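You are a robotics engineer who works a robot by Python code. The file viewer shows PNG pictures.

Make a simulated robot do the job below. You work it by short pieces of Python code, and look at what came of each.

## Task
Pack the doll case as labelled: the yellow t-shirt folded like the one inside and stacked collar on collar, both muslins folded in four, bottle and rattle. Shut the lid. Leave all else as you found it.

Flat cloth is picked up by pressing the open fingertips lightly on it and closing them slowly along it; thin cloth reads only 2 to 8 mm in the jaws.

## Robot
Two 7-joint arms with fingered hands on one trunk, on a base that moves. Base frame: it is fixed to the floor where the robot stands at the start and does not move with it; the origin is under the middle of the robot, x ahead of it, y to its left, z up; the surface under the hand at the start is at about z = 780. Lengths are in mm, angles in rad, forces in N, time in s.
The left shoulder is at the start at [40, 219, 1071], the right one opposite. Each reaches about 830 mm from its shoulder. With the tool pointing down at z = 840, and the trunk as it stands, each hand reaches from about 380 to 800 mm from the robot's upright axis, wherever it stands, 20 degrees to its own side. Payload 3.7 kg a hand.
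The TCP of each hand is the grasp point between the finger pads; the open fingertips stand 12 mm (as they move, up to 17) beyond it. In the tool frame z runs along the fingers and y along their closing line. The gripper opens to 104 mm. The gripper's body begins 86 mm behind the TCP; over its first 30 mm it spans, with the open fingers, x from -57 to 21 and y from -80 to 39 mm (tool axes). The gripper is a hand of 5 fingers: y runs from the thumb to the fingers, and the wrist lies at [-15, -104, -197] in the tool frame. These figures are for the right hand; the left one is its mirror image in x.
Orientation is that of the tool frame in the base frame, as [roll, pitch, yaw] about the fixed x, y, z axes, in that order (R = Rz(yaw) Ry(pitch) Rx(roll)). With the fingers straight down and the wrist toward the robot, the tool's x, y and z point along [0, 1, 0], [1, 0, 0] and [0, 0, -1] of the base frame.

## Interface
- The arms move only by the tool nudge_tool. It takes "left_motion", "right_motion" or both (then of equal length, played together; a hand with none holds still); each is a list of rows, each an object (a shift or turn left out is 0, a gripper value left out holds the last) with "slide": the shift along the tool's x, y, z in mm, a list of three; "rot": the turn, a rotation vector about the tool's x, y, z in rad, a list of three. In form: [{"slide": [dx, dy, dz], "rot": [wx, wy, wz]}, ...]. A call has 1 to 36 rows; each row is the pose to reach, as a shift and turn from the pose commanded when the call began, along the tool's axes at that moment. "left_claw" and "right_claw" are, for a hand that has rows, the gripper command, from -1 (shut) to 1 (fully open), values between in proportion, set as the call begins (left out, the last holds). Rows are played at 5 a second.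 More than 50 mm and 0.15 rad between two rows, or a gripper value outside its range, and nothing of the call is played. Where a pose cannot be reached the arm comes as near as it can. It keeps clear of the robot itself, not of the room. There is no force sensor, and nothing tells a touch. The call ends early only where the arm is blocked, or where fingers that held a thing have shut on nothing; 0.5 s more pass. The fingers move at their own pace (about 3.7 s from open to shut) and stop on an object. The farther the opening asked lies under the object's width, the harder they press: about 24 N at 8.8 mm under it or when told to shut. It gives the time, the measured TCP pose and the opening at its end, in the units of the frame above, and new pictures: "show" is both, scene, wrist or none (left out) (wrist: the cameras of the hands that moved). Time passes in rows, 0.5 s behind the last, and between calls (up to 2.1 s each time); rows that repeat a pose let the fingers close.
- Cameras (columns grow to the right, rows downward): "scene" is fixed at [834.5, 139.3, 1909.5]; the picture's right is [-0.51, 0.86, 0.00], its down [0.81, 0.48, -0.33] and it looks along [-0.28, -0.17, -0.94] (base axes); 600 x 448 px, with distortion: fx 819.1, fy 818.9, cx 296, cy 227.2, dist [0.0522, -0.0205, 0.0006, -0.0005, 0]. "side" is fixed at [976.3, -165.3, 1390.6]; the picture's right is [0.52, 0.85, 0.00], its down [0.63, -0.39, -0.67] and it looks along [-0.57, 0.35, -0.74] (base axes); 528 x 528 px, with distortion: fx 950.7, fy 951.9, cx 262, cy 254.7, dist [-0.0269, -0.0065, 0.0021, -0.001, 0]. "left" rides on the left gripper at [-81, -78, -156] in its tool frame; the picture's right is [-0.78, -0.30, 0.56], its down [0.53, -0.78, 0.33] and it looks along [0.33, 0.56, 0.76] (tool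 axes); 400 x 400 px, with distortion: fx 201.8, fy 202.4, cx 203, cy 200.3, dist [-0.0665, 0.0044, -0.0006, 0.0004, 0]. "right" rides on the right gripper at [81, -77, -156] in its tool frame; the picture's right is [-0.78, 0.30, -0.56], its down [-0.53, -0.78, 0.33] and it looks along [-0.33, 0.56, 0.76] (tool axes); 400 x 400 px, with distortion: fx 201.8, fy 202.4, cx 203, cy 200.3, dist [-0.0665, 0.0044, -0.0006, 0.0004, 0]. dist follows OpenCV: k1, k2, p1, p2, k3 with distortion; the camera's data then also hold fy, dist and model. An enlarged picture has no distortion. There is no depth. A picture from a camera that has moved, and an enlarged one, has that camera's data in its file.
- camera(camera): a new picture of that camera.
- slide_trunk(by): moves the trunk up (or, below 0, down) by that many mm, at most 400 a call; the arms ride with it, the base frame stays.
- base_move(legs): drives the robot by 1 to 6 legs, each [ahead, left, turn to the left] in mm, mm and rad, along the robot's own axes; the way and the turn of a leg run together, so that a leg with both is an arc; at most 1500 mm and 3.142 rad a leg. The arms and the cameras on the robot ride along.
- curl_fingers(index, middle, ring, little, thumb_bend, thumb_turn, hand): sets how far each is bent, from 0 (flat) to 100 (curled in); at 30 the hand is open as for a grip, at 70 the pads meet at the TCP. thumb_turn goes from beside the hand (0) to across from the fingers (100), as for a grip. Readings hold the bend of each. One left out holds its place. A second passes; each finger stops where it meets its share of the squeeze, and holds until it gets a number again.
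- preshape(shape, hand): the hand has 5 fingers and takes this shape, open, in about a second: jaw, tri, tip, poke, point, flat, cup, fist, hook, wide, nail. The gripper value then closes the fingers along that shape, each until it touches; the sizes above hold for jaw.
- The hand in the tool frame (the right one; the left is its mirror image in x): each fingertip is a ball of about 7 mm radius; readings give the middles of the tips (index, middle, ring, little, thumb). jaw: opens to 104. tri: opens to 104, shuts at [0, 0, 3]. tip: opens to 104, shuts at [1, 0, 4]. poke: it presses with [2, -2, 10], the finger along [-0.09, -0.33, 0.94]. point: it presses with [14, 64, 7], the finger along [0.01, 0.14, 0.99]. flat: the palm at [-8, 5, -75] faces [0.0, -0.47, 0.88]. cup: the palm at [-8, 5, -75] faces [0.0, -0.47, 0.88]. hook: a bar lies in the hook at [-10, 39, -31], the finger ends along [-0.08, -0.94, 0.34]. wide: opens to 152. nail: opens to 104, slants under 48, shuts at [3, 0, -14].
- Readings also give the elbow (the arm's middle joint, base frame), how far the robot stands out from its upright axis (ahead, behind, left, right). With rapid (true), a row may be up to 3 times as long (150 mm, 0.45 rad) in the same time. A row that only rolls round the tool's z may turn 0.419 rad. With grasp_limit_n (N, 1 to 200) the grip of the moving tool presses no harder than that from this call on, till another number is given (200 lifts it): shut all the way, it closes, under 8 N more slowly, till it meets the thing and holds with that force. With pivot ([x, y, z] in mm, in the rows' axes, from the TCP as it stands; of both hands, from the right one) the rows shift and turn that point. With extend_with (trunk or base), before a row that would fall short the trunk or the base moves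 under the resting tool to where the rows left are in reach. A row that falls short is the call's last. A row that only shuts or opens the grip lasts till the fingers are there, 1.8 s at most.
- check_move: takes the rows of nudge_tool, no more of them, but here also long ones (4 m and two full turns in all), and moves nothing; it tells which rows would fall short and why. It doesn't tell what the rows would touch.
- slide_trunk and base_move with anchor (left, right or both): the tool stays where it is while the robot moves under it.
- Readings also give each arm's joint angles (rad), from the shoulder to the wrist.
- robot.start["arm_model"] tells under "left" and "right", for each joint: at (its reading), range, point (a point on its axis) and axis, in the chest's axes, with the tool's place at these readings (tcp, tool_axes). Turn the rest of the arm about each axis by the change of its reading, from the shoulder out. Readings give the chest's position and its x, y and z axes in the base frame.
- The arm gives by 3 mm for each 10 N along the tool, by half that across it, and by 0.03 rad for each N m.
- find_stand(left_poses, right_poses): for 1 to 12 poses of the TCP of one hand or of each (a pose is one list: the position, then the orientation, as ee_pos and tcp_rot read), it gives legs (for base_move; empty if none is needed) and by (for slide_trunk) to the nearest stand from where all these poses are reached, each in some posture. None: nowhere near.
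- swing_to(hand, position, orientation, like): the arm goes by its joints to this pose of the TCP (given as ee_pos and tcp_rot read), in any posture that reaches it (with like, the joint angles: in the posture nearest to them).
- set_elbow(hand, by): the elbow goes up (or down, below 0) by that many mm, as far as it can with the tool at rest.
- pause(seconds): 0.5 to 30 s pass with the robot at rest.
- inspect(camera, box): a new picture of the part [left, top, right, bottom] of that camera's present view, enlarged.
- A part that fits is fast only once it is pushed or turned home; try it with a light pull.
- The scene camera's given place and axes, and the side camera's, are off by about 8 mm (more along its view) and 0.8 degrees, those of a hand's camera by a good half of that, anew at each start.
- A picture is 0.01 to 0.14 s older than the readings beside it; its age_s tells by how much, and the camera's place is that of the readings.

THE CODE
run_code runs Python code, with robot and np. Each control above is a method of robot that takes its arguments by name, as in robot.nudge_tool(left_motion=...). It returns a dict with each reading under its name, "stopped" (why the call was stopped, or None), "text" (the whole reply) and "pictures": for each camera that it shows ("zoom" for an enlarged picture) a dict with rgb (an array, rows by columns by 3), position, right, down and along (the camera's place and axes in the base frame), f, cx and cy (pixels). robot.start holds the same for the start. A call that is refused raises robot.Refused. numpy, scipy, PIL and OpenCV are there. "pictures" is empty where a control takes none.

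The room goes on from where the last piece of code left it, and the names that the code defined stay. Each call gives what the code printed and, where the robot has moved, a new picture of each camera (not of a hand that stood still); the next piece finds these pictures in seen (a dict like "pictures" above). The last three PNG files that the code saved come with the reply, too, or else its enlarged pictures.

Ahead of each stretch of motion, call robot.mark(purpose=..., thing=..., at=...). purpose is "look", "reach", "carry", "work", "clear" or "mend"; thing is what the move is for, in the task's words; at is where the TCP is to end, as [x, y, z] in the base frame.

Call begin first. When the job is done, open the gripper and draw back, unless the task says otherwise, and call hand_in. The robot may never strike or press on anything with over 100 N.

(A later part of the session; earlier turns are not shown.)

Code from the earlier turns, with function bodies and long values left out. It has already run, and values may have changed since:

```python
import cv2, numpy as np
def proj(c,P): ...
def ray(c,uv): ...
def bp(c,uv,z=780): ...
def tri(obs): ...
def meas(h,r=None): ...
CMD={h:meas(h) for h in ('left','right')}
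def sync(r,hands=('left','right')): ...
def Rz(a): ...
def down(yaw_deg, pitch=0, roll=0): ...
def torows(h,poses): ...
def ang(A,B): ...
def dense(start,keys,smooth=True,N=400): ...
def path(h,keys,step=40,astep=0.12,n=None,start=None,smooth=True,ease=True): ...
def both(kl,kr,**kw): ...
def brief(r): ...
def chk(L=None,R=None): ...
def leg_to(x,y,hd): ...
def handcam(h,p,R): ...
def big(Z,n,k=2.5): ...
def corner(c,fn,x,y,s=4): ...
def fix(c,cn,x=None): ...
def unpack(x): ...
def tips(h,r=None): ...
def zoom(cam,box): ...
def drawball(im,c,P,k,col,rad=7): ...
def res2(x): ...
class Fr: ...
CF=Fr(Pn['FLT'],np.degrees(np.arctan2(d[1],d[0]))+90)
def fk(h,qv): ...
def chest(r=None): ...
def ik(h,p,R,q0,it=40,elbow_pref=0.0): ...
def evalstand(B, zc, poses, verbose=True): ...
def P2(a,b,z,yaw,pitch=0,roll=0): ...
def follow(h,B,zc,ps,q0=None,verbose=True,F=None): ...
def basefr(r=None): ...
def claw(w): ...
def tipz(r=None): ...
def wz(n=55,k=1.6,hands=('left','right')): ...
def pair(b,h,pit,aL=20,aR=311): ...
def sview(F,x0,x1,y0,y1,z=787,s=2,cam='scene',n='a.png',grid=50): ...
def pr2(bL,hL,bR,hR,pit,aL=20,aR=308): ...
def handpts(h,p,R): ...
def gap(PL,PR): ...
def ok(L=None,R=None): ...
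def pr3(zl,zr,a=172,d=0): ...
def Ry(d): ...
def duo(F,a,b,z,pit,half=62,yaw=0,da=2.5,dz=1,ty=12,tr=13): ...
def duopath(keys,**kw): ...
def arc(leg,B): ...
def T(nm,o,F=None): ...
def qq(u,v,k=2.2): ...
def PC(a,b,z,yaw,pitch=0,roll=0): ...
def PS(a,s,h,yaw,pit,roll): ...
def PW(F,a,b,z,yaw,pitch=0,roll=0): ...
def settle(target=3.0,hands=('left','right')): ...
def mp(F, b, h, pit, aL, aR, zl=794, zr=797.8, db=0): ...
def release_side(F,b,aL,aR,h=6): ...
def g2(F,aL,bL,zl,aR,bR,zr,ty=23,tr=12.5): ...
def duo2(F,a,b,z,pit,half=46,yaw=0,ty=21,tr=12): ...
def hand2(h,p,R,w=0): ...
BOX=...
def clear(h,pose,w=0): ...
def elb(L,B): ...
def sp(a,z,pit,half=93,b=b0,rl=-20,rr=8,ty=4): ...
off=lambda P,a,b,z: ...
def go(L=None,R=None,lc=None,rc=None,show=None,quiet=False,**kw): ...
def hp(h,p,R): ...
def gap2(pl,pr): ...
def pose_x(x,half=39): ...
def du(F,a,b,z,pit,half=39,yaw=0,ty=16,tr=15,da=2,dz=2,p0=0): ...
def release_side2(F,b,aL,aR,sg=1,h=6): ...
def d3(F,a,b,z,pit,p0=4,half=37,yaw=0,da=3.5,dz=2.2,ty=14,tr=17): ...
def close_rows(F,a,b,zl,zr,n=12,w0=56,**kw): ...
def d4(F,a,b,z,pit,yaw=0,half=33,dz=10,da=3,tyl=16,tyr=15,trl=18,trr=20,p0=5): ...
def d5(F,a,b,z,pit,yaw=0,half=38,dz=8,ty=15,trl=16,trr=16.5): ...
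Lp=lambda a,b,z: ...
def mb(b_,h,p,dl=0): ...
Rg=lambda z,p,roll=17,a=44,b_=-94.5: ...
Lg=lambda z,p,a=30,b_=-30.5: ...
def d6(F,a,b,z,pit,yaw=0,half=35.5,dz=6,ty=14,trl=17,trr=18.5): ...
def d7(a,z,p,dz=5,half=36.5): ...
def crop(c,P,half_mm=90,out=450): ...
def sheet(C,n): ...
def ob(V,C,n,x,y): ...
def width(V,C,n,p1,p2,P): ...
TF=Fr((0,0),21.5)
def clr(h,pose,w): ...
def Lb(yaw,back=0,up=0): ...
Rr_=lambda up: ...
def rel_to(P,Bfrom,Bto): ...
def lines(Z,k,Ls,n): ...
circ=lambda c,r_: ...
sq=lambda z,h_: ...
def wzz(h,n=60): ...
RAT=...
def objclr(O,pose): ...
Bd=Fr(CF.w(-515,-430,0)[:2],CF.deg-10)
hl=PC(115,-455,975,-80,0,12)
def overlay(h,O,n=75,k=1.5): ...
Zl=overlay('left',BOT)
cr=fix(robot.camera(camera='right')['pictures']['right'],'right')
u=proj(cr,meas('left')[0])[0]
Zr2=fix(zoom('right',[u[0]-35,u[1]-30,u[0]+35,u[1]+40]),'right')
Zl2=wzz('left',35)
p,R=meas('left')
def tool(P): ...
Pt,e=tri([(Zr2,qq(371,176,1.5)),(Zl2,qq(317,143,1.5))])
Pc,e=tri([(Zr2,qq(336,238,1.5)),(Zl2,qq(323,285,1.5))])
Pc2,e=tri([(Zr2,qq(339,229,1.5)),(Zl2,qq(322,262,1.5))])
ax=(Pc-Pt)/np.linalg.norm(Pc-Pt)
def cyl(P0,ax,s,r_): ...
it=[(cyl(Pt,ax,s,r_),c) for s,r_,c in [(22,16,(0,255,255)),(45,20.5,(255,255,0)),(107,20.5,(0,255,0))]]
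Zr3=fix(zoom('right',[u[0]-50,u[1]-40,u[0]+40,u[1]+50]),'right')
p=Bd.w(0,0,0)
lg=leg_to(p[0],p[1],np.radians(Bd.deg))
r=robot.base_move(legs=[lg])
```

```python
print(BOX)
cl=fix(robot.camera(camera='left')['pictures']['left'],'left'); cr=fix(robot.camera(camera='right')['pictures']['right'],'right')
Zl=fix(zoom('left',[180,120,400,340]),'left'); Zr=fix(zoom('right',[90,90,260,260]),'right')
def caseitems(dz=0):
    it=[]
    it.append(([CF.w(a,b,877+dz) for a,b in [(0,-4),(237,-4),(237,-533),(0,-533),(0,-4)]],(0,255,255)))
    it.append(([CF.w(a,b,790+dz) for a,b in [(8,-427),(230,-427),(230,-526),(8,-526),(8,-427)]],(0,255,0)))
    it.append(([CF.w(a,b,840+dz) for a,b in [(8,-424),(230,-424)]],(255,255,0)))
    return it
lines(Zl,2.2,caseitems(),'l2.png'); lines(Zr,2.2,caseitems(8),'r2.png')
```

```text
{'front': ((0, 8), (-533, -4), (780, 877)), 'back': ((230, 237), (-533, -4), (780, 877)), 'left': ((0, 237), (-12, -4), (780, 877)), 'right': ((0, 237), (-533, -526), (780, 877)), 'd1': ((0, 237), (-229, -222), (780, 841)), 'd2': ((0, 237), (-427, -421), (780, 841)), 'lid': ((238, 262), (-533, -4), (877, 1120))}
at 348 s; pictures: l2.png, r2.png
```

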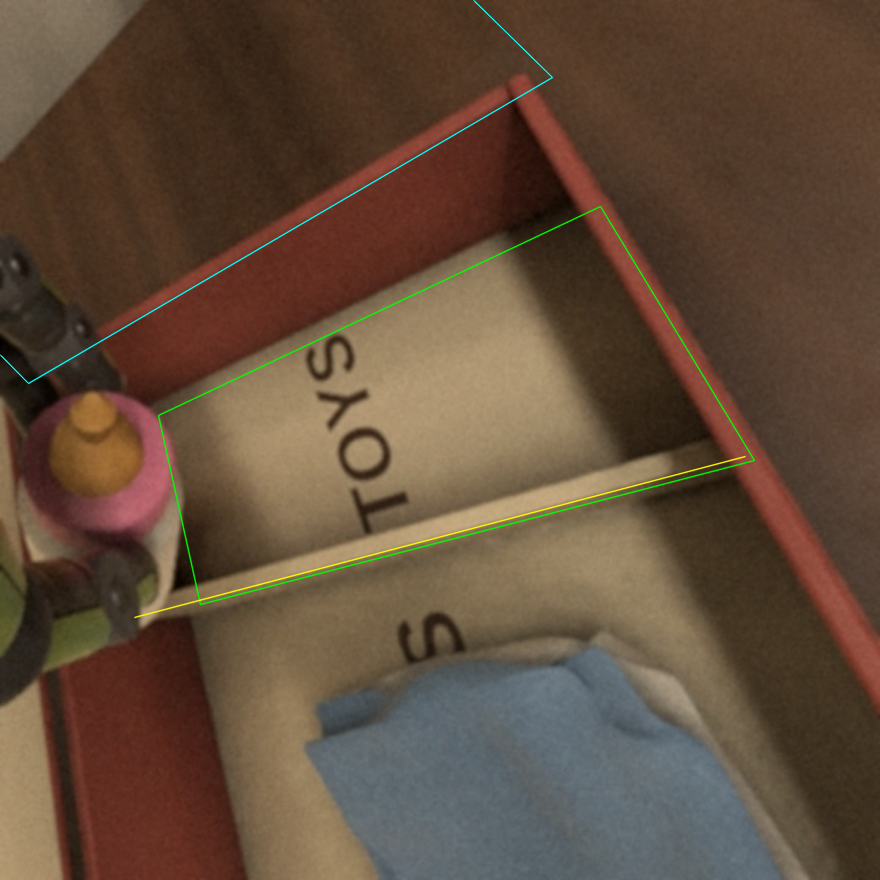

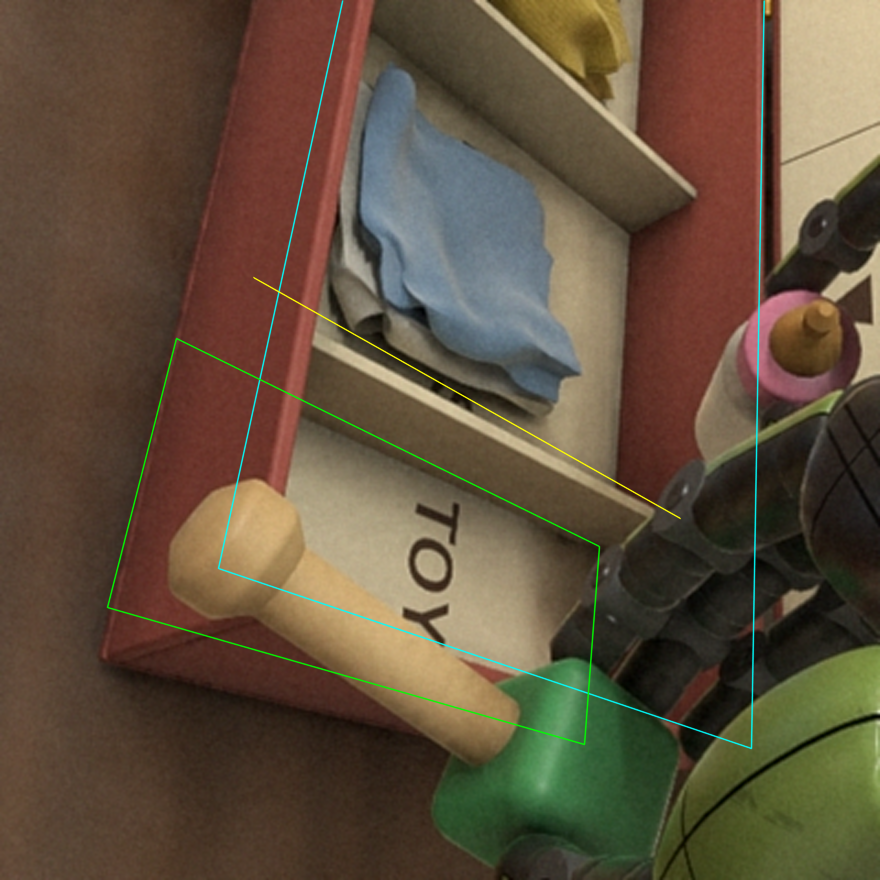

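```python
def B_(Z,u,v,z,k=2.2): return CF.l(bp(Z,qq(u,v,k),z)).round(1)[:2]
for dz in (-5,0,5):
    print('LEFT dz',dz)
    print(' front top outer',B_(Zl,524,75,877+dz),B_(Zl,880,655,877+dz),'inner',B_(Zl,512,95,877+dz),B_(Zl,880,712,877+dz))
    print(' right top outer',B_(Zl,505,86,877+dz),B_(Zl,100,328,877+dz),'inner',B_(Zl,510,97,877+dz),B_(Zl,106,339,877+dz))
    print(' floor right',B_(Zl,572,203,790+dz),B_(Zl,160,403,790+dz),'floor back',B_(Zl,192,620,790+dz),B_(Zl,245,880,790+dz),'back top in',B_(Zl,62,680,877+dz),B_(Zl,85,880,877+dz))
    print(' div R',B_(Zl,172,592,840+dz),B_(Zl,710,438,840+dz),'L',B_(Zl,150,622,840+dz),B_(Zl,728,466,840+dz))
for dz in (-5,0,4,8):
    print('RIGHT dz',dz)
    print(' bottom corner',B_(Zr,101,660,783+dz),'front bottom',B_(Zr,251,0,783+dz),'bottom right',B_(Zr,420,733,783+dz),'front top outer',B_(Zr,354,0,877+dz),B_(Zr,270,480,877+dz),'inner',B_(Zr,375,0,877+dz),B_(Zr,287,490,877+dz))
    print(' d2 top',B_(Zr,314,343,840+dz),B_(Zr,652,515,840+dz),'floor d2',B_(Zr,303,412,790+dz),B_(Zr,590,556,790+dz),'back floor',B_(Zr,630,235,790+dz),B_(Zr,617,480,790+dz),'d1 top end',B_(Zr,695,194,840+dz),'right top inner',B_(Zr,470,660,877+dz))
```

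```text
LEFT dz -5
 front top outer [   5.5 -541.7] [   4.9 -377.7] inner [  10.8 -537.7] [   9.8 -367.8]
 right top outer [  11.2 -541.8] [ 190.7 -542.2] inner [  11.5 -537.4] [ 188.5 -535.6]
 floor right [  15.4 -534. ] [ 230.3 -533.7] floor back [ 240.9 -421.2] [ 243.  -315.2] back top in [ 247.5 -404.5] [ 250. -337.]
 div R [ 210.4 -430.3] [  12.9 -431.1] L [ 226.  -420.8] [  12.6 -423. ]
LEFT dz 0
 front top outer [   5.4 -538.6] [   4.8 -378.1] inner [  10.6 -534.6] [   9.6 -368.4]
 right top outer [  10.9 -538.7] [ 186.6 -539.1] inner [  11.3 -534.4] [ 184.4 -532.6]
 floor right [  15.2 -531.9] [ 226.7 -531.5] floor back [ 237.1 -420.8] [ 239.1 -316.5] back top in [ 242.1 -404.3] [ 244.5 -338.3]
 div R [ 206.5 -429.7] [  12.7 -430.5] L [ 221.7 -420.4] [  12.4 -422.5]
LEFT dz 5
 front top outer [   5.3 -535.4] [   4.7 -378.5] inner [  10.3 -531.6] [   9.4 -369.1]
 right top outer [  10.7 -535.5] [ 182.4 -535.9] inner [  11.  -531.4] [ 180.4 -529.6]
 floor right [  14.9 -529.7] [ 223.  -529.4] floor back [ 233.3 -420.5] [ 235.3 -317.8] back top in [ 236.8 -404.2] [ 239.1 -339.6]
 div R [ 202.6 -429.1] [  12.5 -429.9] L [ 217.5 -419.9] [  12.2 -422. ]
RIGHT dz -5
 bottom corner [  17.5 -538. ] front bottom [  10.6 -248.8] bottom right [ 150.8 -535.2] front top outer [  10.2 -320.3] [  15.4 -498.8] inner [  17.7 -313.2] [  21.  -499.7]
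 d2 top [  39.7 -426.2] [ 225.4 -420.8] floor d2 [  67.  -423.9] [ 237.6 -426.9] back floor [ 250.  -217.7] [ 253.9 -377.1] d1 top end [ 246.8 -216.5] right top inner [  95.  -530.6]
RIGHT dz 0
 bottom corner [  15.6 -539.1] front bottom [   8.9 -254.2] bottom right [ 146.9 -536.4] front top outer [   7.8 -326.3] [  12.8 -501.2] inner [  15.1 -319.4] [  18.4 -502. ]
 d2 top [  37.1 -429.5] [ 219.5 -424.3] floor d2 [  64.4 -426.8] [ 232.4 -429.7] back floor [ 244.6 -223.7] [ 248.4 -380.7] d1 top end [ 240.5 -223.6] right top inner [  90.8 -532.3]
RIGHT dz 4
 bottom corner [  14.1 -540. ] front bottom [   7.5 -258.6] bottom right [ 143.9 -537.4] front top outer [   5.9 -331.2] [  10.8 -503.1] inner [  13.1 -324.4] [  16.3 -503.9]
 d2 top [  35.  -432.2] [ 214.8 -427. ] floor d2 [  62.3 -429.1] [ 228.2 -432. ] back floor [ 240.3 -228.5] [ 244.  -383.6] d1 top end [ 235.5 -229.3] right top inner [  87.5 -533.7]
RIGHT dz 8
 bottom corner [  12.7 -540.9] front bottom [   6.1 -262.9] bottom right [ 140.8 -538.3] front top outer [   4. -336.] [   8.8 -505. ] inner [  11.  -329.4] [  14.2 -505.8]
 d2 top [  32.9 -434.9] [ 210.  -429.8] floor d2 [  60.1 -431.5] [ 224.  -434.3] back floor [ 236.  -233.3] [ 239.7 -386.5] d1 top end [ 230.4 -235. ] right top inner [  84.2 -535.1]
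at 348 s; pictures: none, as the robot has not moved
```

```python
def mkbox(af,ab,bd,br,dz):
    return {'front':((af-6,af),(br-6,-9),(780,877+dz)),'back':((ab,ab+6),(br-6,-9),(780,877+dz)),'right':((af-6,ab+6),(br-6,br),(780,877+dz)),
            'd2':((af-6,ab+6),(bd,bd+8),(780,840+dz)),'lid':((ab+8,ab+35),(br-6,-9),(877,1125))}
BXL=mkbox(10.5,237,-430,-532,2); BXR=mkbox(16,242,-433,-534,5)
FL={'left':792,'right':795}
axb=np.array([0.577,-0.03,0.814]); axb/=np.linalg.norm(axb); tipb=np.array([-19.5,0,-27.])
BOT=[(tipb+axb*s,r_) for s,r_ in [(5,5),(16,11),(30,17),(52,21),(72,21),(88,22)]]
def lowest_bot(pose):
    ax=pose[1]@axb; c=pose[0]+pose[1]@(tipb+axb*107); return c[2]-19*np.sqrt(1-ax[2]**2), CF.l(c), np.degrees(np.arcsin(-ax[2]))
_hand2=hand2
def hand3(h,p,R,w=0):
    P,rr=_hand2(h,p,R,w)
    if h=='left':  # ring and little are curled in
        keep=np.ones(len(P),bool); keep[20:26]=False; keep[30:36]=False; P=P[keep]; rr=rr[keep]
    return P,rr
def clr2(h,pose,w,who=False):
    P,rr=hand3(h,pose[0],pose[1],w); Pl=(P-CF.w(0,0,0))@CF.R; o={}
    for k_,bx in (BXL if h=='left' else BXR).items():
        lo=np.array([b_[0] for b_ in bx]); hi=np.array([b_[1] for b_ in bx])
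        o[k_]=round(float((np.linalg.norm(np.maximum(0,np.maximum(lo-Pl,Pl-hi)),axis=1)-rr).min()),1)
    return o if who else min(o.values())
for z in (850,840,830,820):
    best=[]
    for yaw in (-90,-80,-70,-60,-100):
      for pitch in range(-25,26,5):
        for roll in (10,20,30,40,50):
            for b in range(-492,-465,3):
                P=PC(160,b,z,yaw,pitch,roll); best.append((clr2('left',P,38),yaw,pitch,roll,b))
    best.sort(reverse=True); print(z,best[:4],[x for x in best if x[1]==-90][:3])
```

```text
850 [(9.0, -60, 10, 10, -474), (8.9, -60, 5, 10, -471), (8.6, -60, 20, 10, -480), (8.4, -60, 15, 10, -477)] [(7.6, -90, 5, 10, -474), (7.1, -90, 10, 10, -477), (7.1, -90, 5, 20, -474)]
840 [(5.1, -60, 15, 10, -480), (5.0, -60, 10, 10, -477), (5.0, -60, 5, 10, -474), (5.0, -60, 0, 10, -471)] [(3.4, -90, -5, 10, -471), (3.1, -90, -5, 20, -471), (3.0, -90, 0, 10, -474)]
830 [(2.8, -60, 0, 10, -474), (2.8, -60, -15, 10, -468), (2.5, -60, -5, 10, -471), (2.4, -60, 5, 20, -474)] [(0.8, -90, 5, 10, -480), (0.4, -90, -10, 10, -471), (0.2, -90, -10, 20, -471)]
820 [(1.7, -60, -10, 10, -471), (1.3, -60, -15, 10, -468), (1.2, -60, -5, 20, -471), (0.8, -60, -5, 10, -471)] [(-1.2, -90, -20, 10, -468), (-1.7, -90, 0, 10, -480), (-1.8, -90, 5, 10, -483)]
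at 348 s; pictures: none, as the robot has not moved
```

```python
Za=fix(zoom('right',[290,0,400,130]),'right'); big(Za,'a.png',1.6)
Zb=fix(zoom('right',[225,0,400,250]),'right'); big(Zb,'b.png',1.6)
Zc=fix(zoom('left',[0,170,230,400]),'left'); big(Zc,'c.png',1.6)
print(Za['rgb'].shape,Zb['rgb'].shape)
```

```text
(400, 400, 3) (400, 400, 3)
at 348 s; pictures: a.png, b.png, c.png
```

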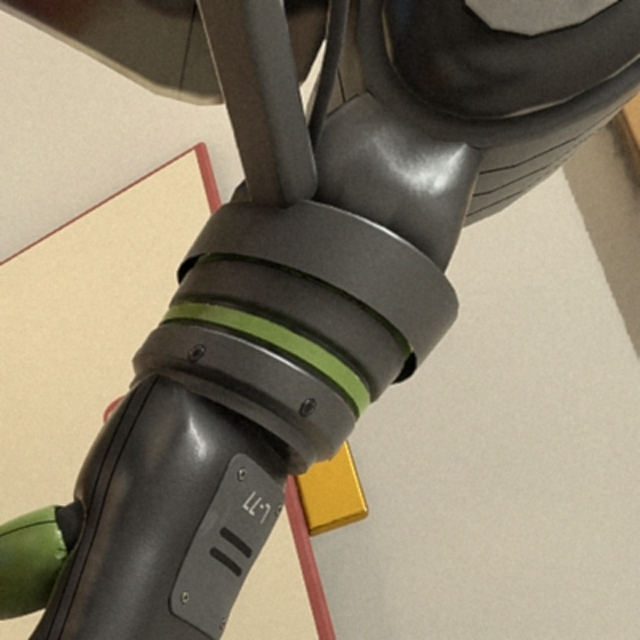

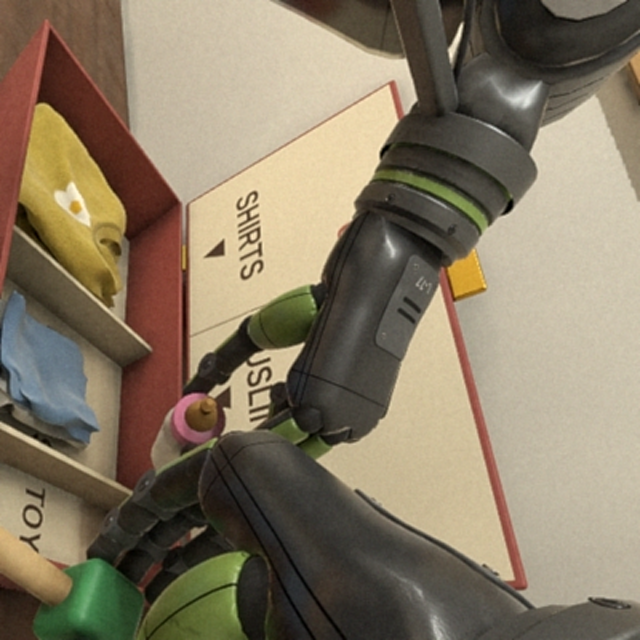

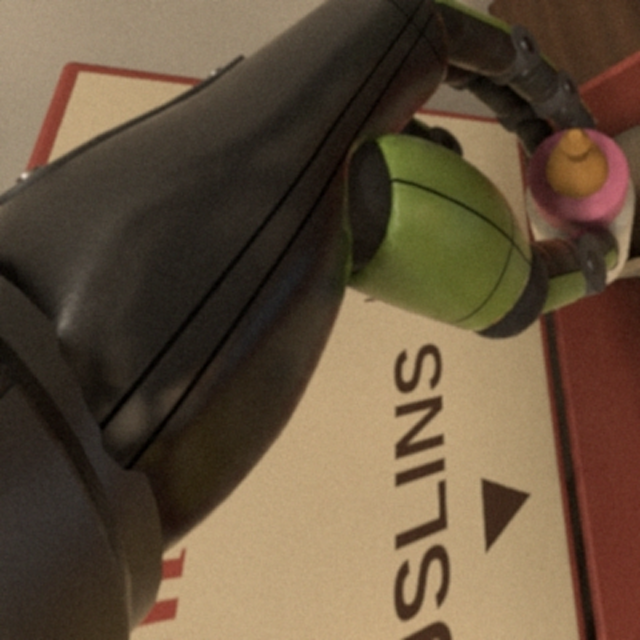

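```python
Pc=T('lid TR',[(Zb,qq(526,587,1.6)),(Zc,qq(69,63,1.6))])
def onplane(Z,u,v,k,a0,z0,a1,z1):
    d=CF.R.T@ray(Z,qq(u,v,k)); o=CF.l(np.array(Z['position'],float)); n=np.array([z1-z0,0,-(a1-a0)]); t=((np.array([a0,0,z0])-o)@n)/(d@n); return (o+t*d).round(1)
for a1 in (265,275,285):
    print(a1,'R: TR',onplane(Zb,526,587,1.6,247,884,a1+5,1120),'TL',onplane(Zb,394,82,1.6,247,884,a1+5,1120),'BL',onplane(Zb,187,203,1.6,247,884,a1+5,1120),'tab',onplane(Za,365,514,1.6,247,884,a1+5,1120),onplane(Za,309,531,1.6,247,884,a1+5,1120),'L: TR',onplane(Zc,69,63,1.6,242,880,a1,1117),onplane(Zc,517,122,1.6,242,880,a1,1117))
for z in (855,845,835):
    best=[]
    for yaw in (60,70,80,90,100,110):
      for pitch in range(-25,26,5):
        for roll in (-10,-20,-30):
            for b in range(-495,-460,3):
                P=PC(105,b,z,yaw,pitch,roll); best.append((clr2('right',P,38),yaw,pitch,roll,b))
    best.sort(reverse=True); print(z,best[:4],[x for x in best if x[1]==90][:3],[x for x in best if x[1]==80][:2])
```

```text
lid TR [ 272.5 -536.3 1117.6] [2.5 2.5]
265 R: TR [ 270.  -536.7 1120. ] TL [ 269.9   -7.8 1118.8] BL [247.    2.9 884.3] tab [ 272.  -304.2 1140.4] [ 270.1 -302.8 1121.1] L: TR [ 264.8 -532.5 1114.7] [ 242.7 -534.5  887. ]
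275 R: TR [ 280.  -534.6 1120.2] TL [ 279.8    8.3 1118.8] BL [247.    2.9 884.3] tab [ 282.9 -295.2 1141.1] [ 280.2 -294.5 1121.3] L: TR [ 274.8 -537.6 1115.2] [ 242.9 -534.7  886.8]
285 R: TR [ 290.  -532.5 1120.3] TL [ 289.8   24.3 1118.9] BL [247.1   2.9 884.3] tab [ 294.  -286.2 1141.8] [ 290.3 -286.1 1121.4] L: TR [ 284.8 -542.7 1115.7] [ 243.2 -534.8  886.5]
855 [(10.6, 60, 10, -30, -474), (10.5, 60, 0, -20, -480), (10.4, 60, 15, -30, -471), (10.4, 60, -5, -20, -483)] [(7.0, 90, -5, -10, -477), (6.8, 90, -20, -10, -486), (6.6, 90, -15, -10, -483)] [(7.1, 80, 0, -10, -474), (6.9, 80, -5, -10, -477)]
845 [(6.6, 60, -10, -20, -489), (6.1, 60, -5, -10, -483), (6.1, 60, -10, -10, -486), (5.8, 60, -5, -20, -486)] [(3.5, 90, -15, -10, -486), (2.5, 90, -10, -10, -483), (2.5, 90, -15, -20, -486)] [(2.5, 80, -10, -10, -483), (2.5, 80, -15, -10, -486)]
835 [(2.9, 60, -10, -10, -489), (2.2, 60, -10, -20, -492), (2.0, 60, 10, -30, -480), (1.9, 60, 5, -30, -483)] [(-1.3, 90, -15, -10, -489), (-1.5, 90, -20, -10, -492), (-1.5, 90, -20, -20, -492)] [(-0.7, 80, -10, -10, -486), (-0.8, 80, -15, -10, -489)]
at 348 s; pictures: none, as the robot has not moved
```

```python
def objclr2(h,O,pose):
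    o={}
    for k_,bx in (BXL if h=='left' else BXR).items():
        lo=np.array([b_[0] for b_ in bx]); hi=np.array([b_[1] for b_ in bx]); m=1e9
        for c_,r_ in O:
            P=CF.l(pose[0]+pose[1]@c_); m=min(m,np.linalg.norm(np.maximum(0,np.maximum(lo-P,P-hi)))-r_)
        o[k_]=round(float(m),1)
    return o
B=basefr(); print(CF.l(B.w(0,0,0)),B.deg)
for (a,b,z,yaw,pt,rl) in [(150,-474,840,-90,0,30),(150,-475,840,-85,0,32),(150,-474,840,-80,0,32),(150,-477,840,-80,5,32),(150,-476,840,-75,5,32),(150,-474,836,-80,0,35)]:
    P=PC(a,b,z,yaw,pt,rl); print((a,b,z,yaw,pt,rl),clr2('left',P,36,True),'\n   ',objclr2('left',BOT,P),[np.round(x,1) for x in lowest_bot(P)],round(gap2(P,CMD['right'])[0]))
    follow('left',B,1069,[P],F=CF)
for (a,b,z,yaw,pt,rl) in [(92,-486,846,60,-5,-28),(92,-483,846,60,0,-28),(95,-483,846,70,-5,-28),(95,-480,846,70,0,-28),(92,-478,846,60,5,-28)]:
    P=PC(a,b,z,yaw,pt,rl); kn=CF.l(P[0]+P[1]@RAT[-1][0]); print((a,b,z,yaw,pt,rl),clr2('right',P,37,True),'\n   ',objclr2('right',RAT,P),kn.round(0))
    L=follow('right',B,1069,[P],F=CF); print('    elbow v',TF.l(B.w(*(L[0][2][3]+[3,0,1069]))).round(0))
```

```text
[-511.46174742 -425.70521195    0.        ] 1.604281826366305
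(150, -474, 840, -90, 0, 30) {'front': 31.7, 'back': 61.1, 'right': 4.9, 'd2': 3.1, 'lid': 66.2} 
    {'front': 108.7, 'back': 15.5, 'right': 38.6, 'd2': 19.4, 'lid': 53.3} [np.float64(791.7), array([ 216.8, -470.8,  809. ]), np.float64(24.7)] 91
l [ 150. -474.  840.] err 0.0 marg 0.74 reach 525 [ 1.13  0.34 -0.92  1.21  1.13 -1.04 -0.95] el [319. 309. 951.] wr [ 556.  150. 1018.]
(150, -475, 840, -85, 0, 32) {'front': 27.8, 'back': 60.0, 'right': 1.9, 'd2': 3.9, 'lid': 64.8} 
    {'front': 108.4, 'back': 15.1, 'right': 39.0, 'd2': 16.0, 'lid': 51.7} [np.float64(793.8), array([ 217.3, -465.9,  811.3]), np.float64(22.7)] 88
l [ 150. -475.  840.] err 0.0 marg 0.75 reach 514 [ 1.12  0.35 -0.95  1.28  1.01 -1.01 -0.79] el [316. 312. 947.] wr [ 543.  138. 1015.]
(150, -474, 840, -80, 0, 32) {'front': 29.1, 'back': 56.9, 'right': 1.2, 'd2': 4.0, 'lid': 61.6} 
    {'front': 108.6, 'back': 15.9, 'right': 41.3, 'd2': 10.7, 'lid': 52.2} [np.float64(793.8), array([ 216.3, -459.1,  811.3]), np.float64(22.7)] 84
l [ 150. -474.  840.] err 0.0 marg 0.75 reach 509 [ 1.12  0.35 -0.97  1.31  0.92 -1.02 -0.65] el [317. 312. 948.] wr [ 536.  128. 1015.]
(150, -477, 840, -80, 5, 32) {'front': 23.0, 'back': 58.9, 'right': 0.3, 'd2': 3.3, 'lid': 62.5} 
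    {'front': 108.5, 'back': 15.6, 'right': 37.9, 'd2': 15.5, 'lid': 52.1} [np.float64(793.6), array([ 216.7, -464.5,  811.2]), np.float64(22.7)] 88
l [ 150. -477.  840.] err 0.0 marg 0.77 reach 504 [ 1.07  0.36 -0.92  1.34  0.92 -0.95 -0.66] el [309. 317. 935.] wr [ 532.  140. 1005.]
(150, -476, 840, -75, 5, 32) {'front': 24.8, 'back': 56.4, 'right': -0.0, 'd2': 3.6, 'lid': 59.9} 
    {'front': 108.9, 'back': 16.6, 'right': 39.1, 'd2': 10.2, 'lid': 52.8} [np.float64(793.6), array([ 215.3, -457.8,  811.2]), np.float64(22.7)] 85
l [ 150. -476.  840.] err 0.0 marg 0.76 reach 499 [ 1.07  0.36 -0.95  1.36  0.82 -0.97 -0.51] el [310. 316. 935.] wr [ 525.  129. 1005.]
(150, -474, 836, -80, 0, 35) {'front': 19.9, 'back': 59.0, 'right': 1.0, 'd2': 1.1, 'lid': 64.7} 
    {'front': 108.1, 'back': 14.9, 'right': 41.3, 'd2': 10.5, 'lid': 52.7} [np.float64(793.0), array([ 217.6, -458.8,  810.9]), np.float64(19.7)] 83
l [ 150. -474.  836.] err 0.0 marg 0.76 reach 502 [ 1.09  0.36 -0.98  1.35  0.85 -0.99 -0.63] el [313. 314. 941.] wr [ 528.  125. 1006.]
(92, -486, 846, 60, -5, -28) {'front': 19.9, 'back': 97.2, 'right': 8.2, 'd2': 5.9, 'lid': 105.2} 
    {'front': 6.9, 'back': 122.7, 'right': 22.4, 'd2': 12.2, 'lid': 135.8} [  35. -458.  809.]
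r [  92. -486.  846.] err 0.0 marg 0.61 reach 503 [ 1.35  0.21 -1.35  1.34  0.96 -1.07 -0.23] el [ 346. -265. 1005.] wr [ 497.  -16. 1036.]
    elbow v [  452. -1311.  1005.]
(92, -483, 846, 60, 0, -28) {'front': 15.6, 'back': 99.0, 'right': 7.9, 'd2': 6.6, 'lid': 106.9} 
    {'front': 8.5, 'back': 122.3, 'right': 26.0, 'd2': 6.3, 'lid': 135.5} [  37. -452.  809.]
r [  92. -483.  846.] err 0.0 marg 0.65 reach 493 [ 1.3   0.25 -1.31  1.4   0.91 -1.   -0.2 ] el [ 341. -278.  992.] wr [ 491.  -28. 1027.]
    elbow v [  443. -1321.   992.]
(95, -483, 846, 70, -5, -28) {'front': 26.0, 'back': 98.5, 'right': 5.4, 'd2': 3.2, 'lid': 106.5} 
    {'front': 5.8, 'back': 119.1, 'right': 26.3, 'd2': 19.4, 'lid': 132.4} [  34. -465.  809.]
r [  95. -483.  846.] err 0.0 marg 0.62 reach 510 [ 1.33  0.22 -1.3   1.3   1.09 -1.02 -0.5 ] el [ 344. -269. 1000.] wr [ 511.  -30. 1036.]
    elbow v [  450. -1314.  1000.]
(95, -480, 846, 70, 0, -28) {'front': 22.6, 'back': 99.7, 'right': 4.1, 'd2': 3.0, 'lid': 107.6} 
    {'front': 6.9, 'back': 118.9, 'right': 30.1, 'd2': 13.4, 'lid': 132.1} [  35. -459.  809.]
r [  95. -480.  846.] err 0.0 marg 0.65 reach 503 [ 1.29  0.25 -1.27  1.34  1.08 -0.95 -0.49] el [ 339. -280.  988.] wr [ 507.  -43. 1027.]
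    elbow v [  441. -1322.   988.]
(92, -478, 846, 60, 5, -28) {'front': 11.3, 'back': 101.0, 'right': 8.7, 'd2': 4.6, 'lid': 108.7} 
    {'front': 10.1, 'back': 121.9, 'right': 31.7, 'd2': -1.5, 'lid': 135.1} [  39. -444.  809.]
r [  92. -478.  846.] err 0.0 marg 0.68 reach 485 [ 1.25  0.28 -1.28  1.44  0.86 -0.94 -0.16] el [ 335. -287.  979.] wr [ 485.  -37. 1017.]
    elbow v [  435. -1327.   979.]
at 348 s; pictures: none, as the robot has not moved
```

```python
Pb=PC(154,-474.5,840,-90,0,31)
keys=[PC(145,-470,935,-87,0,24),PC(153,-474.5,895,-90,0,30),PC(154,-474.5,872,-90,0,31)]
L=path('left',keys,step=22,astep=0.07)
for P in L: print(CF.l(P[0]).round(0),clr2('left',P,30),min(objclr2('left',BOT,P).values()),round(gap2(P,CMD['right'])[0]))
ok(L)
robot.mark(purpose='carry',thing='bottle',at=[float(x) for x in Pb[0]])
r=go(L)
Zl=fix(zoom('left',[110,120,370,380]),'left')
def boxitems(BX,fl):
    af=BX['front'][0][1]; ab=BX['back'][0][0]; br=BX['right'][1][1]; bd=BX['d2'][1][0]; zt=BX['front'][2][1]; zd=BX['d2'][2][1]
    seg=lambda P,Q:[CF.w(*(np.array(P)*(1-t)+np.array(Q)*t)) for t in np.linspace(0,1,2)]
    return [(seg((af+30,br,zt),(ab,br,zt)),(0,255,255)),(seg((ab,br,zt),(ab,-380,zt)),(0,255,255)),(seg((af+30,bd,zd),(ab,bd,zd)),(255,255,0)),(seg((af+30,br,fl),(ab,br,fl)),(0,255,0)),(seg((ab,br,fl),(ab,-380,fl)),(0,255,0))]
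lines(Zl,2,boxitems(BXL,792),'l2.png')
cr=fix(robot.camera(camera='right')['pictures']['right'],'right'); u=proj(cr,meas('left')[0])[0]
Zr=fix(zoom('right',[u[0]-50,u[1]-45,u[0]+50,u[1]+55]),'right'); lines(Zr,2,boxitems(BXR,795),'r2.png')
```

```text
[ 122. -450.  972.] 71.9 60.8 67
[ 130. -458.  964.] 67.7 50.4 67
[ 137. -464.  953.] 64.9 41.4 67
[ 143. -469.  940.] 61.8 33.6 66
[ 149. -472.  923.] 46.2 22.1 69
[ 152. -474.  903.] 29.0 13.7 76
[ 154. -475.  882.] 16.7 11.5 78
[ 154. -474.  872.] 11.9 11.1 80
t=350.5 stopped=None
 left: [1207.4 -717.4  872.4] err=[-0.1  1.6  0.4] aerr=0.002 w=28.2 q=[1.127, 0.297, -0.787, 1.236, 1.052, -1.155, -0.967] el=[861.0, -490.0, 951.0]
 right: [1105.6 -847.6  985.6] err=[-0.2  0.5  0.2] aerr=0.004 w=31.0 q=[1.48, 0.517, -1.056, 1.487, 1.534, -1.344, -0.548] el=[881.0, -1149.0, 1054.0]
 base [545.0, -798.3, 0.028] chest [549.7, -797.8, 1069.9]
at 351 s; pictures: scene, left, side, l2.png, r2.png
```

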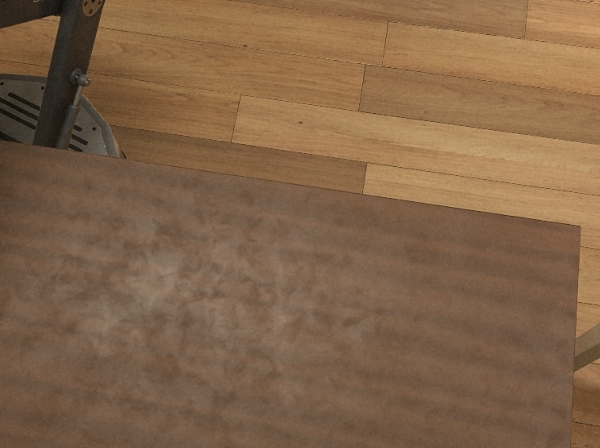

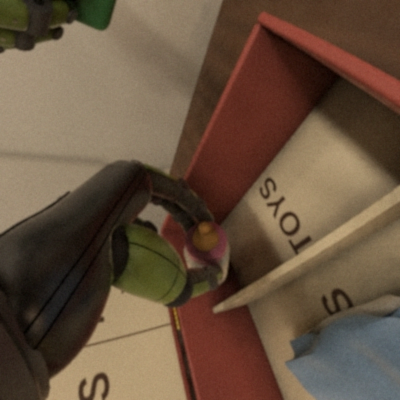

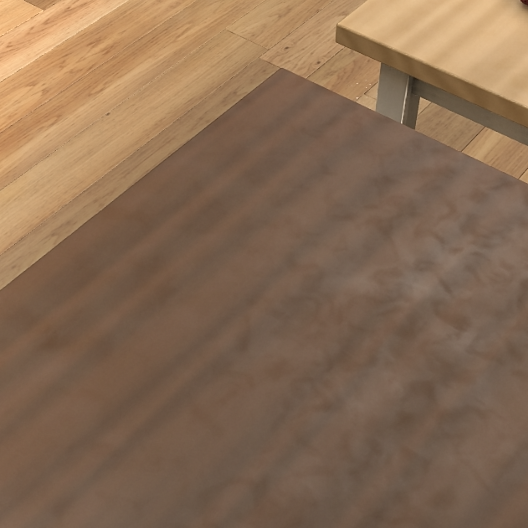

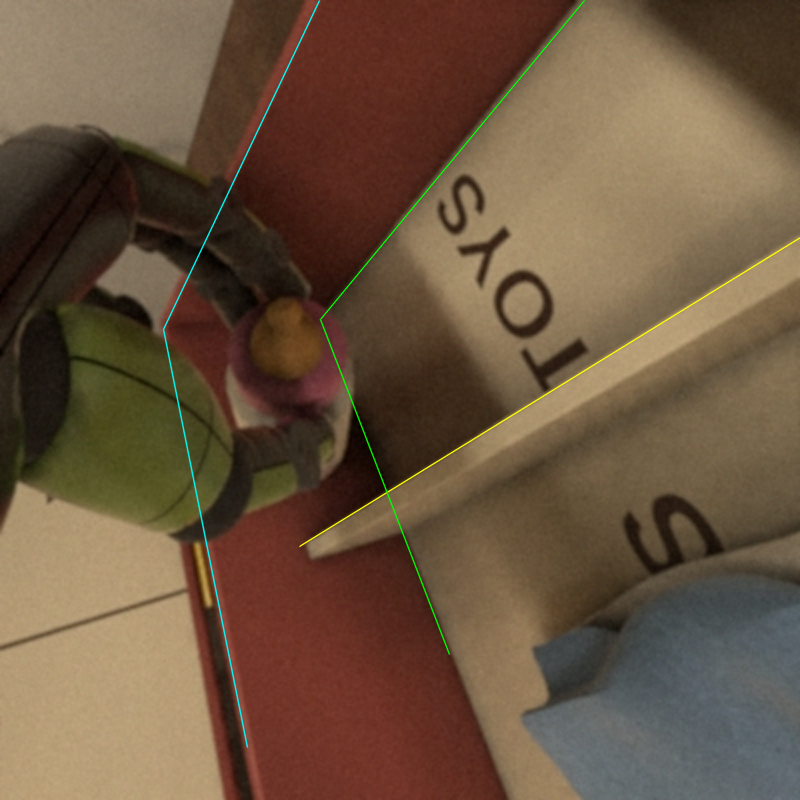

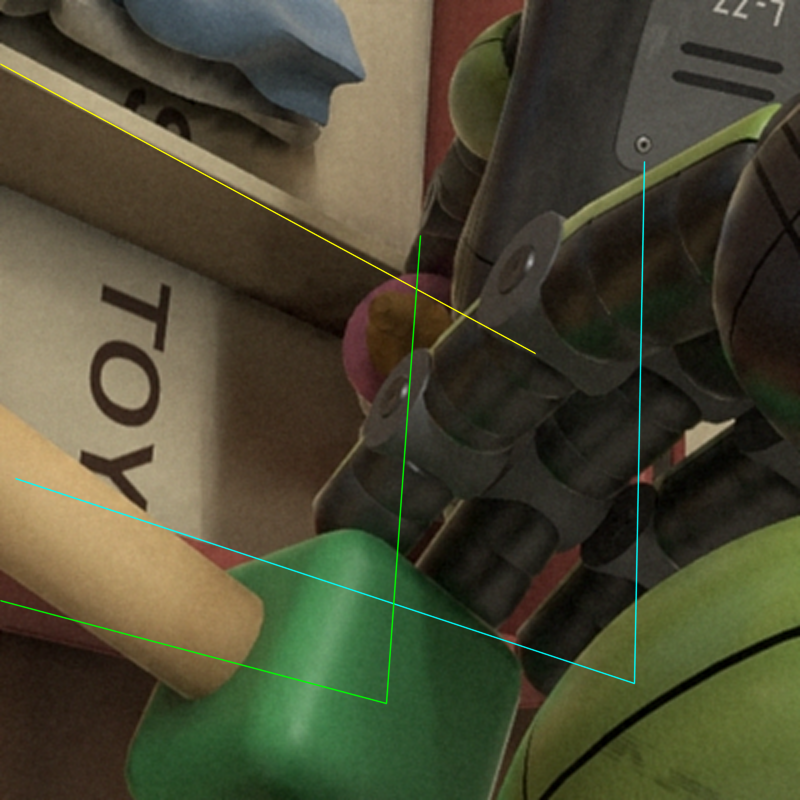

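```python
L=path('left',[PC(154,-475,839,-90,0,31)],step=11); ok(L)
r=go(L); print(tips('left') if 'tips' in globals() else '')
e=meas('left')[0]-CMD['left'][0]
if np.linalg.norm(e)<4:
    robot.mark(purpose='clear',thing='bottle',at=[float(x) for x in CMD['left'][0]])
    r=go([CMD['left']]*2,lc=claw(39))
wz(70,1.4,hands=('left',))
```

```text
t=352.0 stopped=None
 left: [1207.3 -718.1  839.6] err=[-0.3  1.4  0.6] aerr=0.001 w=28.2 q=[1.072, 0.295, -0.798, 1.222, 1.035, -1.096, -0.995] el=[854.1, -491.0, 934.9]
 right: [1105.5 -847.8  985.7] err=[-0.3  0.3  0.3] aerr=0.004 w=31.0 q=[1.48, 0.517, -1.056, 1.487, 1.534, -1.344, -0.548] el=[881.0, -1149.0, 1054.0]
 base [545.0, -798.3, 0.028] chest [549.6, -797.9, 1069.9]
[[1205.48728566 -738.83908888  831.5120918 ]
 [1220.39189014 -735.82337789  841.34765242]
 [1193.73984936 -716.05673073  909.64346769]
 [1202.60028007 -713.40305801  918.78845477]
 [1204.44693682 -694.00385405  837.73297534]]
t=353.5 stopped=None
 left: [1207.7 -718.7  838.7] err=[ 0.1  0.8 -0.3] aerr=0.002 w=37.4 q=[1.072, 0.293, -0.798, 1.218, 1.035, -1.096, -0.995] el=[854.1, -491.0, 934.9]
 right: [1105.6 -847.7  985.6] err=[-0.2  0.4  0.2] aerr=0.004 w=31.0 q=[1.48, 0.517, -1.056, 1.487, 1.534, -1.344, -0.548] el=[881.0, -1149.0, 1054.0]
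 base [545.0, -798.3, 0.028] chest [549.7, -797.9, 1069.9]
at 354 s; pictures: scene, left, side, left.png
```

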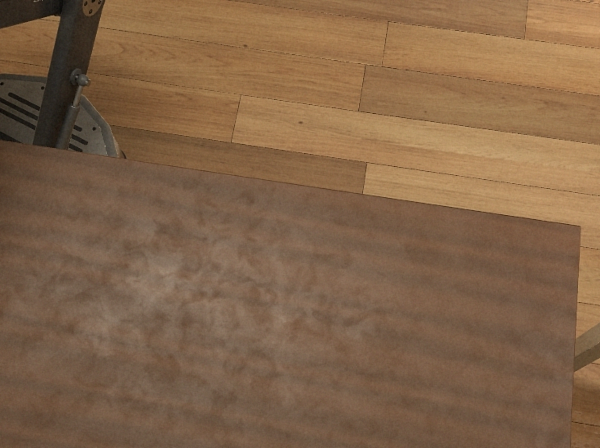

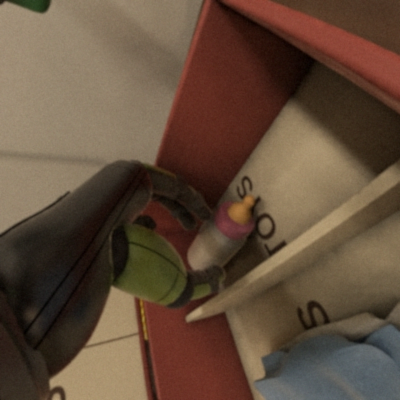

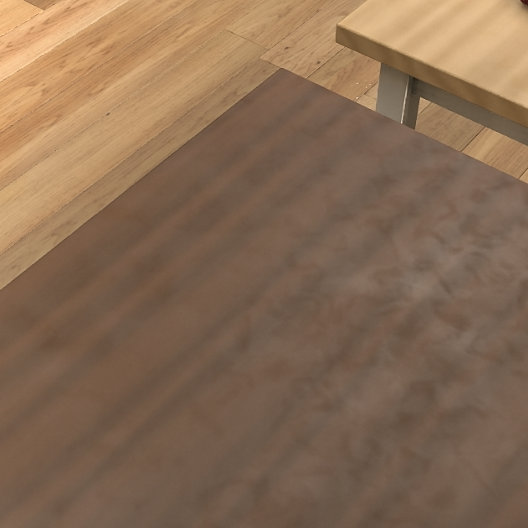

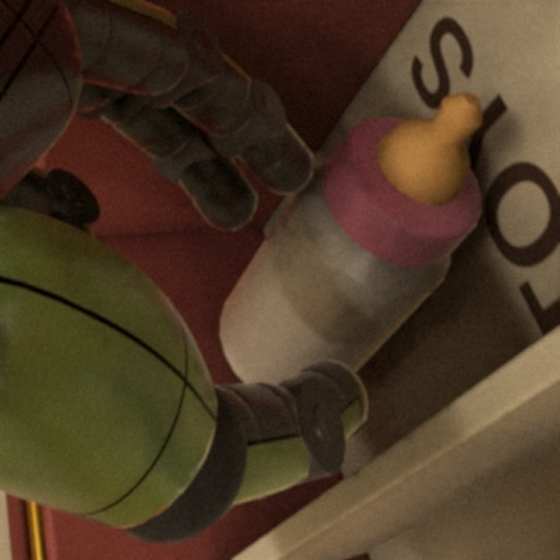

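```python
Z=wzz('left',70); print('teat tip',CF.l(bp(Z,qq(460,104,1.4),812.5)).round(1),'base',CF.l(bp(Z,qq(275,335,1.4),812.5)).round(1))
cr=fix(robot.camera(camera='right')['pictures']['right'],'right'); big(cr,'a.png',2)
for uv_ in [(236,340),(213,10),(212,45),(235,300),(165,390)]:
    P=bp(cr,uv_,787); print(uv_,CF.l(P).round(0),TF.l(P).round(0))
print('tab in TF',TF.l(CF.w(272,-272,1130)).round(0),'lid TL',TF.l(CF.w(272,-9,1118)).round(0),'TR',TF.l(CF.w(272,-538,1118)).round(0))
H=np.array([240.,880.])
def lidpose(phi,r_,pitch,n_=0,b=-272,yaw=0,roll=0):
    # phi: lid angle from shut (deg); r_: distance from hinge; n_: toward the lid's top face
    f=np.radians(phi); d=np.array([-np.cos(f),np.sin(f)]); nn=np.array([np.sin(f),np.cos(f)])
    q=H+d*r_+nn*n_; return PC(q[0],b,q[1],yaw,pitch,roll)
B=basefr()
for zc in (1069,1150,1225):
    print('chest',zc)
    ps=[PC(150,-400,1000,-50,10,15),PC(200,-300,1150,-10,20,0)]+[lidpose(phi,255,np.interp(phi,[0,97],[60,20])) for phi in (97,75,50,25,0)]
    follow('left',B,zc,ps,F=CF)
```

```text
teat tip [ 108.2 -486.9  812.5] base [ 212.5 -483.5  812.5]
(236, 340) [ 399. -768.  787.] [ 1048. -1445.   787.]
(213, 10) [206. 386. 787.] [1067. -275.  787.]
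(212, 45) [218. 162. 787.] [1039. -497.  787.]
(235, 300) [ 389. -671.  787.] [ 1056. -1348.   787.]
(165, 390) [ 177. -817.  787.] [  820. -1452.   787.]
tab in TF [1013. -934. 1130.] lid TL [1061. -675. 1118.] TR [  964. -1195.  1118.]
chest 1069
l [ 150. -400. 1000.] err 0.0 marg 0.69 reach 491 [ 1.36  0.48 -0.84  1.41  0.98 -1.32 -0.06] el [ 323.  353. 1022.] wr [ 518.  195. 1173.]
l [ 200. -300. 1150.] err 0.0 marg 0.64 reach 529 [ 1.71  0.56 -0.96  1.18  0.9  -1.37  0.46] el [ 312.  373. 1119.] wr [ 513.  257. 1300.]
l [ 271. -272. 1133.] err 0.0 marg 0.80 reach 582 [ 1.77  0.4  -1.05  0.75  0.82 -1.2   0.43] el [ 329.  326. 1139.] wr [ 578.  267. 1283.]
l [ 174. -272. 1126.] err 0.0 marg 0.66 reach 460 [ 1.67  0.76 -1.13  1.57  0.74 -1.34  0.86] el [ 278.  425. 1103.] wr [ 461.  248. 1248.]
l [  76. -272. 1075.] err 0.0 marg 0.58 reach 321 [ 1.55  1.02 -1.2   2.17  0.49 -1.43  1.23] el [ 221.  479. 1073.] wr [ 346.  229. 1161.]
l [   9. -272.  988.] err 0.0 marg 0.49 reach 232 [ 1.14  1.12 -1.26  2.5  -0.11 -1.51  1.47] el [ 183.  496. 1010.] wr [ 268.  216. 1036.]
l [ -15. -272.  880.] err 0.0 marg 0.59 reach 271 [ 0.51  1.04 -1.2   2.36 -0.89 -1.41  1.65] el [131. 482. 918.] wr [239. 211. 888.]
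chest 1150
l [ 150. -400. 1000.] err 0.0 marg 0.79 reach 481 [ 1.15  0.48 -0.8   1.46  0.86 -1.22 -0.08] el [ 306.  354. 1047.] wr [ 518.  195. 1173.]
l [ 200. -300. 1150.] err 0.0 marg 0.67 reach 499 [ 1.45  0.6  -0.83  1.36  0.76 -1.34  0.51] el [ 309.  385. 1132.] wr [ 513.  257. 1300.]
l [ 271. -272. 1133.] err 0.0 marg 0.82 reach 558 [ 1.54  0.48 -0.93  0.97  0.67 -1.18  0.53] el [ 328.  350. 1153.] wr [ 578.  267. 1283.]
l [ 174. -272. 1126.] err 0.0 marg 0.69 reach 435 [ 1.39  0.79 -0.99  1.69  0.56 -1.31  0.9 ] el [ 272.  432. 1120.] wr [ 461.  248. 1248.]
l [  76. -272. 1075.] err 0.0 marg 0.62 reach 308 [ 1.16  1.01 -1.05  2.22  0.23 -1.39  1.25] el [ 211.  478. 1087.] wr [ 346.  229. 1161.]
l [   9. -272.  988.] err 0.0 marg 0.61 reach 257 [ 0.67  1.05 -1.08  2.41 -0.44 -1.4   1.48] el [ 153.  486. 1021.] wr [ 268.  216. 1036.]
l [ -15. -272.  880.] err 0.0 marg 0.75 reach 331 [ 0.2   0.9  -1.03  2.13 -1.13 -1.26  1.77] el [ 91. 458. 947.] wr [239. 211. 888.]
chest 1225
l [ 150. -400. 1000.] err 0.0 marg 0.87 reach 483 [ 0.98  0.46 -0.76  1.45  0.76 -1.11 -0.12] el [ 287.  349. 1077.] wr [ 518.  195. 1173.]
l [ 200. -300. 1150.] err 0.0 marg 0.72 reach 482 [ 1.21  0.58 -0.7   1.46  0.61 -1.29  0.5 ] el [ 298.  383. 1144.] wr [ 513.  257. 1300.]
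l [ 271. -272. 1133.] err 0.0 marg 0.87 reach 545 [ 1.32  0.47 -0.78  1.07  0.51 -1.14  0.54] el [ 321.  351. 1168.] wr [ 578.  267. 1283.]
l [ 174. -272. 1126.] err 0.0 marg 0.74 reach 424 [ 1.09  0.75 -0.81  1.74  0.37 -1.27  0.88] el [ 260.  423. 1126.] wr [ 461.  248. 1248.]
l [  76. -272. 1075.] err 0.0 marg 0.71 reach 315 [ 0.74  0.92 -0.82  2.19 -0.02 -1.3   1.19] el [ 186.  462. 1084.] wr [ 346.  229. 1161.]
l [   9. -272.  988.] err 0.0 marg 0.81 reach 298 [ 0.25  0.9  -0.83  2.26 -0.7  -1.19  1.46] el [ 103.  459. 1027.] wr [ 268.  216. 1036.]
l [ -15. -272.  880.] err 0.0 marg 0.93 reach 393 [-0.01  0.72 -0.84  1.88 -1.39 -1.08  1.92] el [ 50. 417. 977.] wr [239. 211. 888.]
at 354 s; pictures: a.png
```

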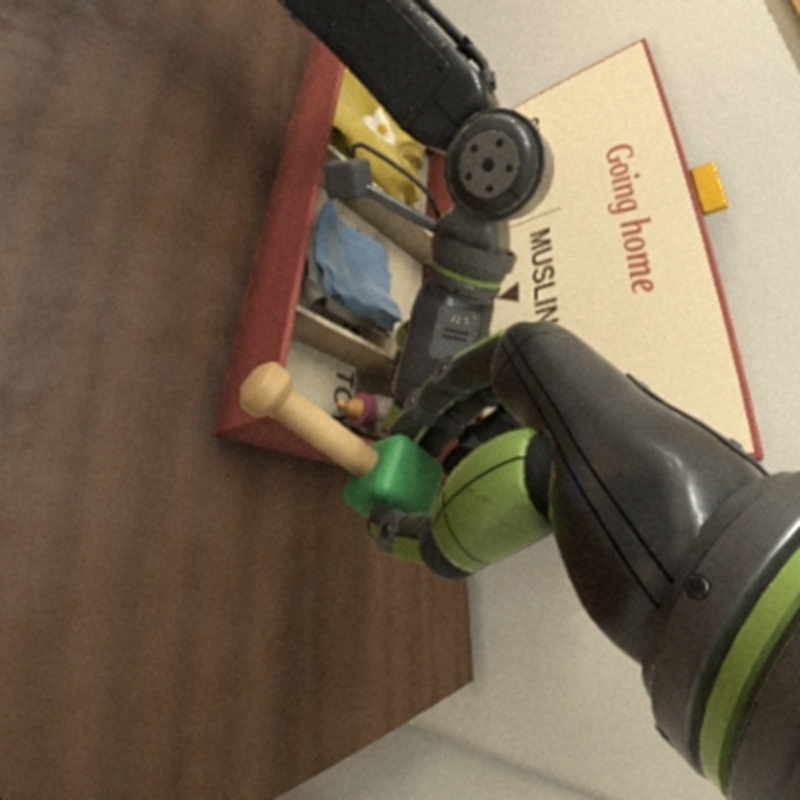

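```python
Zq=fix(zoom('right',[150,170,230,250]),'right'); big(Zq,'a.png',1.5)
tp=CF.l(bp(cr,(168.5,202),815.5)); print('teat tip right frame',tp)
res=[]
for z in (846,850):
  for yaw in (40,45,50,55,60):
    for pitch in (-15,-10,-5,0,5):
      for roll in (-24,-28):
        for a in (74,78,82,86,90):
          for b in range(-504,-480,3):
            P=PC(a,b,z,yaw,pitch,roll); kn=CF.l(P[0]+P[1]@RAT[-1][0]); hd=CF.l(P[0]+P[1]@RAT[0][0])
            m1=min(kn[0]-12.5-16,-433-12.5-kn[1])
            if m1<2: continue
            d=(hd-kn)[:2]; d/=np.linalg.norm(d); h2=kn[:2]+d*75
            q=np.array([tp[0]-h2[0],tp[1]-h2[1]]); q=np.abs([q@d,q@[-d[1],d[0]]]); m2=np.linalg.norm(np.maximum(q-17,0))-2
            if m2<2: continue
            m3=clr2('right',P,38); res.append((round(min(m1,m2,m3),1),round(m1,1),round(m2,1),m3,(a,b,z,yaw,pitch,roll),round(kn[2]-12.5)))
res.sort(reverse=True)
for x in res[:14]: print(x)
```

```text
teat tip right frame [ 110.76405973 -487.17379781  815.5       ]
(np.float64(8.7), np.float64(9.1), np.float64(8.7), 10.2, (86, -498, 850, 40, -15, -28), 802)
(np.float64(8.7), np.float64(9.1), np.float64(8.7), 10.2, (86, -498, 846, 40, -15, -28), 798)
(np.float64(8.0), np.float64(8.6), np.float64(8.0), 9.0, (86, -498, 850, 40, -10, -28), 801)
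(np.float64(8.0), np.float64(8.6), np.float64(8.0), 9.0, (86, -498, 846, 40, -10, -28), 797)
(np.float64(8.0), np.float64(8.0), np.float64(8.8), 9.6, (86, -498, 850, 40, -15, -24), 806)
(np.float64(8.0), np.float64(8.0), np.float64(8.8), 9.6, (86, -498, 846, 40, -15, -24), 802)
(np.float64(7.5), np.float64(7.5), np.float64(10.9), 9.0, (82, -498, 850, 40, -10, -28), 801)
(np.float64(7.5), np.float64(7.5), np.float64(10.9), 9.0, (82, -498, 846, 40, -10, -28), 797)
(7.2, np.float64(13.1), np.float64(8.1), 7.2, (90, -501, 850, 40, -15, -28), 802)
(7.2, np.float64(13.1), np.float64(8.1), 7.2, (90, -501, 846, 40, -15, -28), 798)
(7.2, np.float64(9.1), np.float64(10.8), 7.2, (86, -501, 850, 40, -15, -28), 802)
(7.2, np.float64(9.1), np.float64(10.8), 7.2, (86, -501, 846, 40, -15, -28), 798)
(6.6, np.float64(11.0), np.float64(8.1), 6.6, (90, -501, 850, 40, -15, -24), 806)
(6.6, np.float64(11.0), np.float64(8.1), 6.6, (90, -501, 846, 40, -15, -24), 802)
at 354 s; pictures: a.png
```

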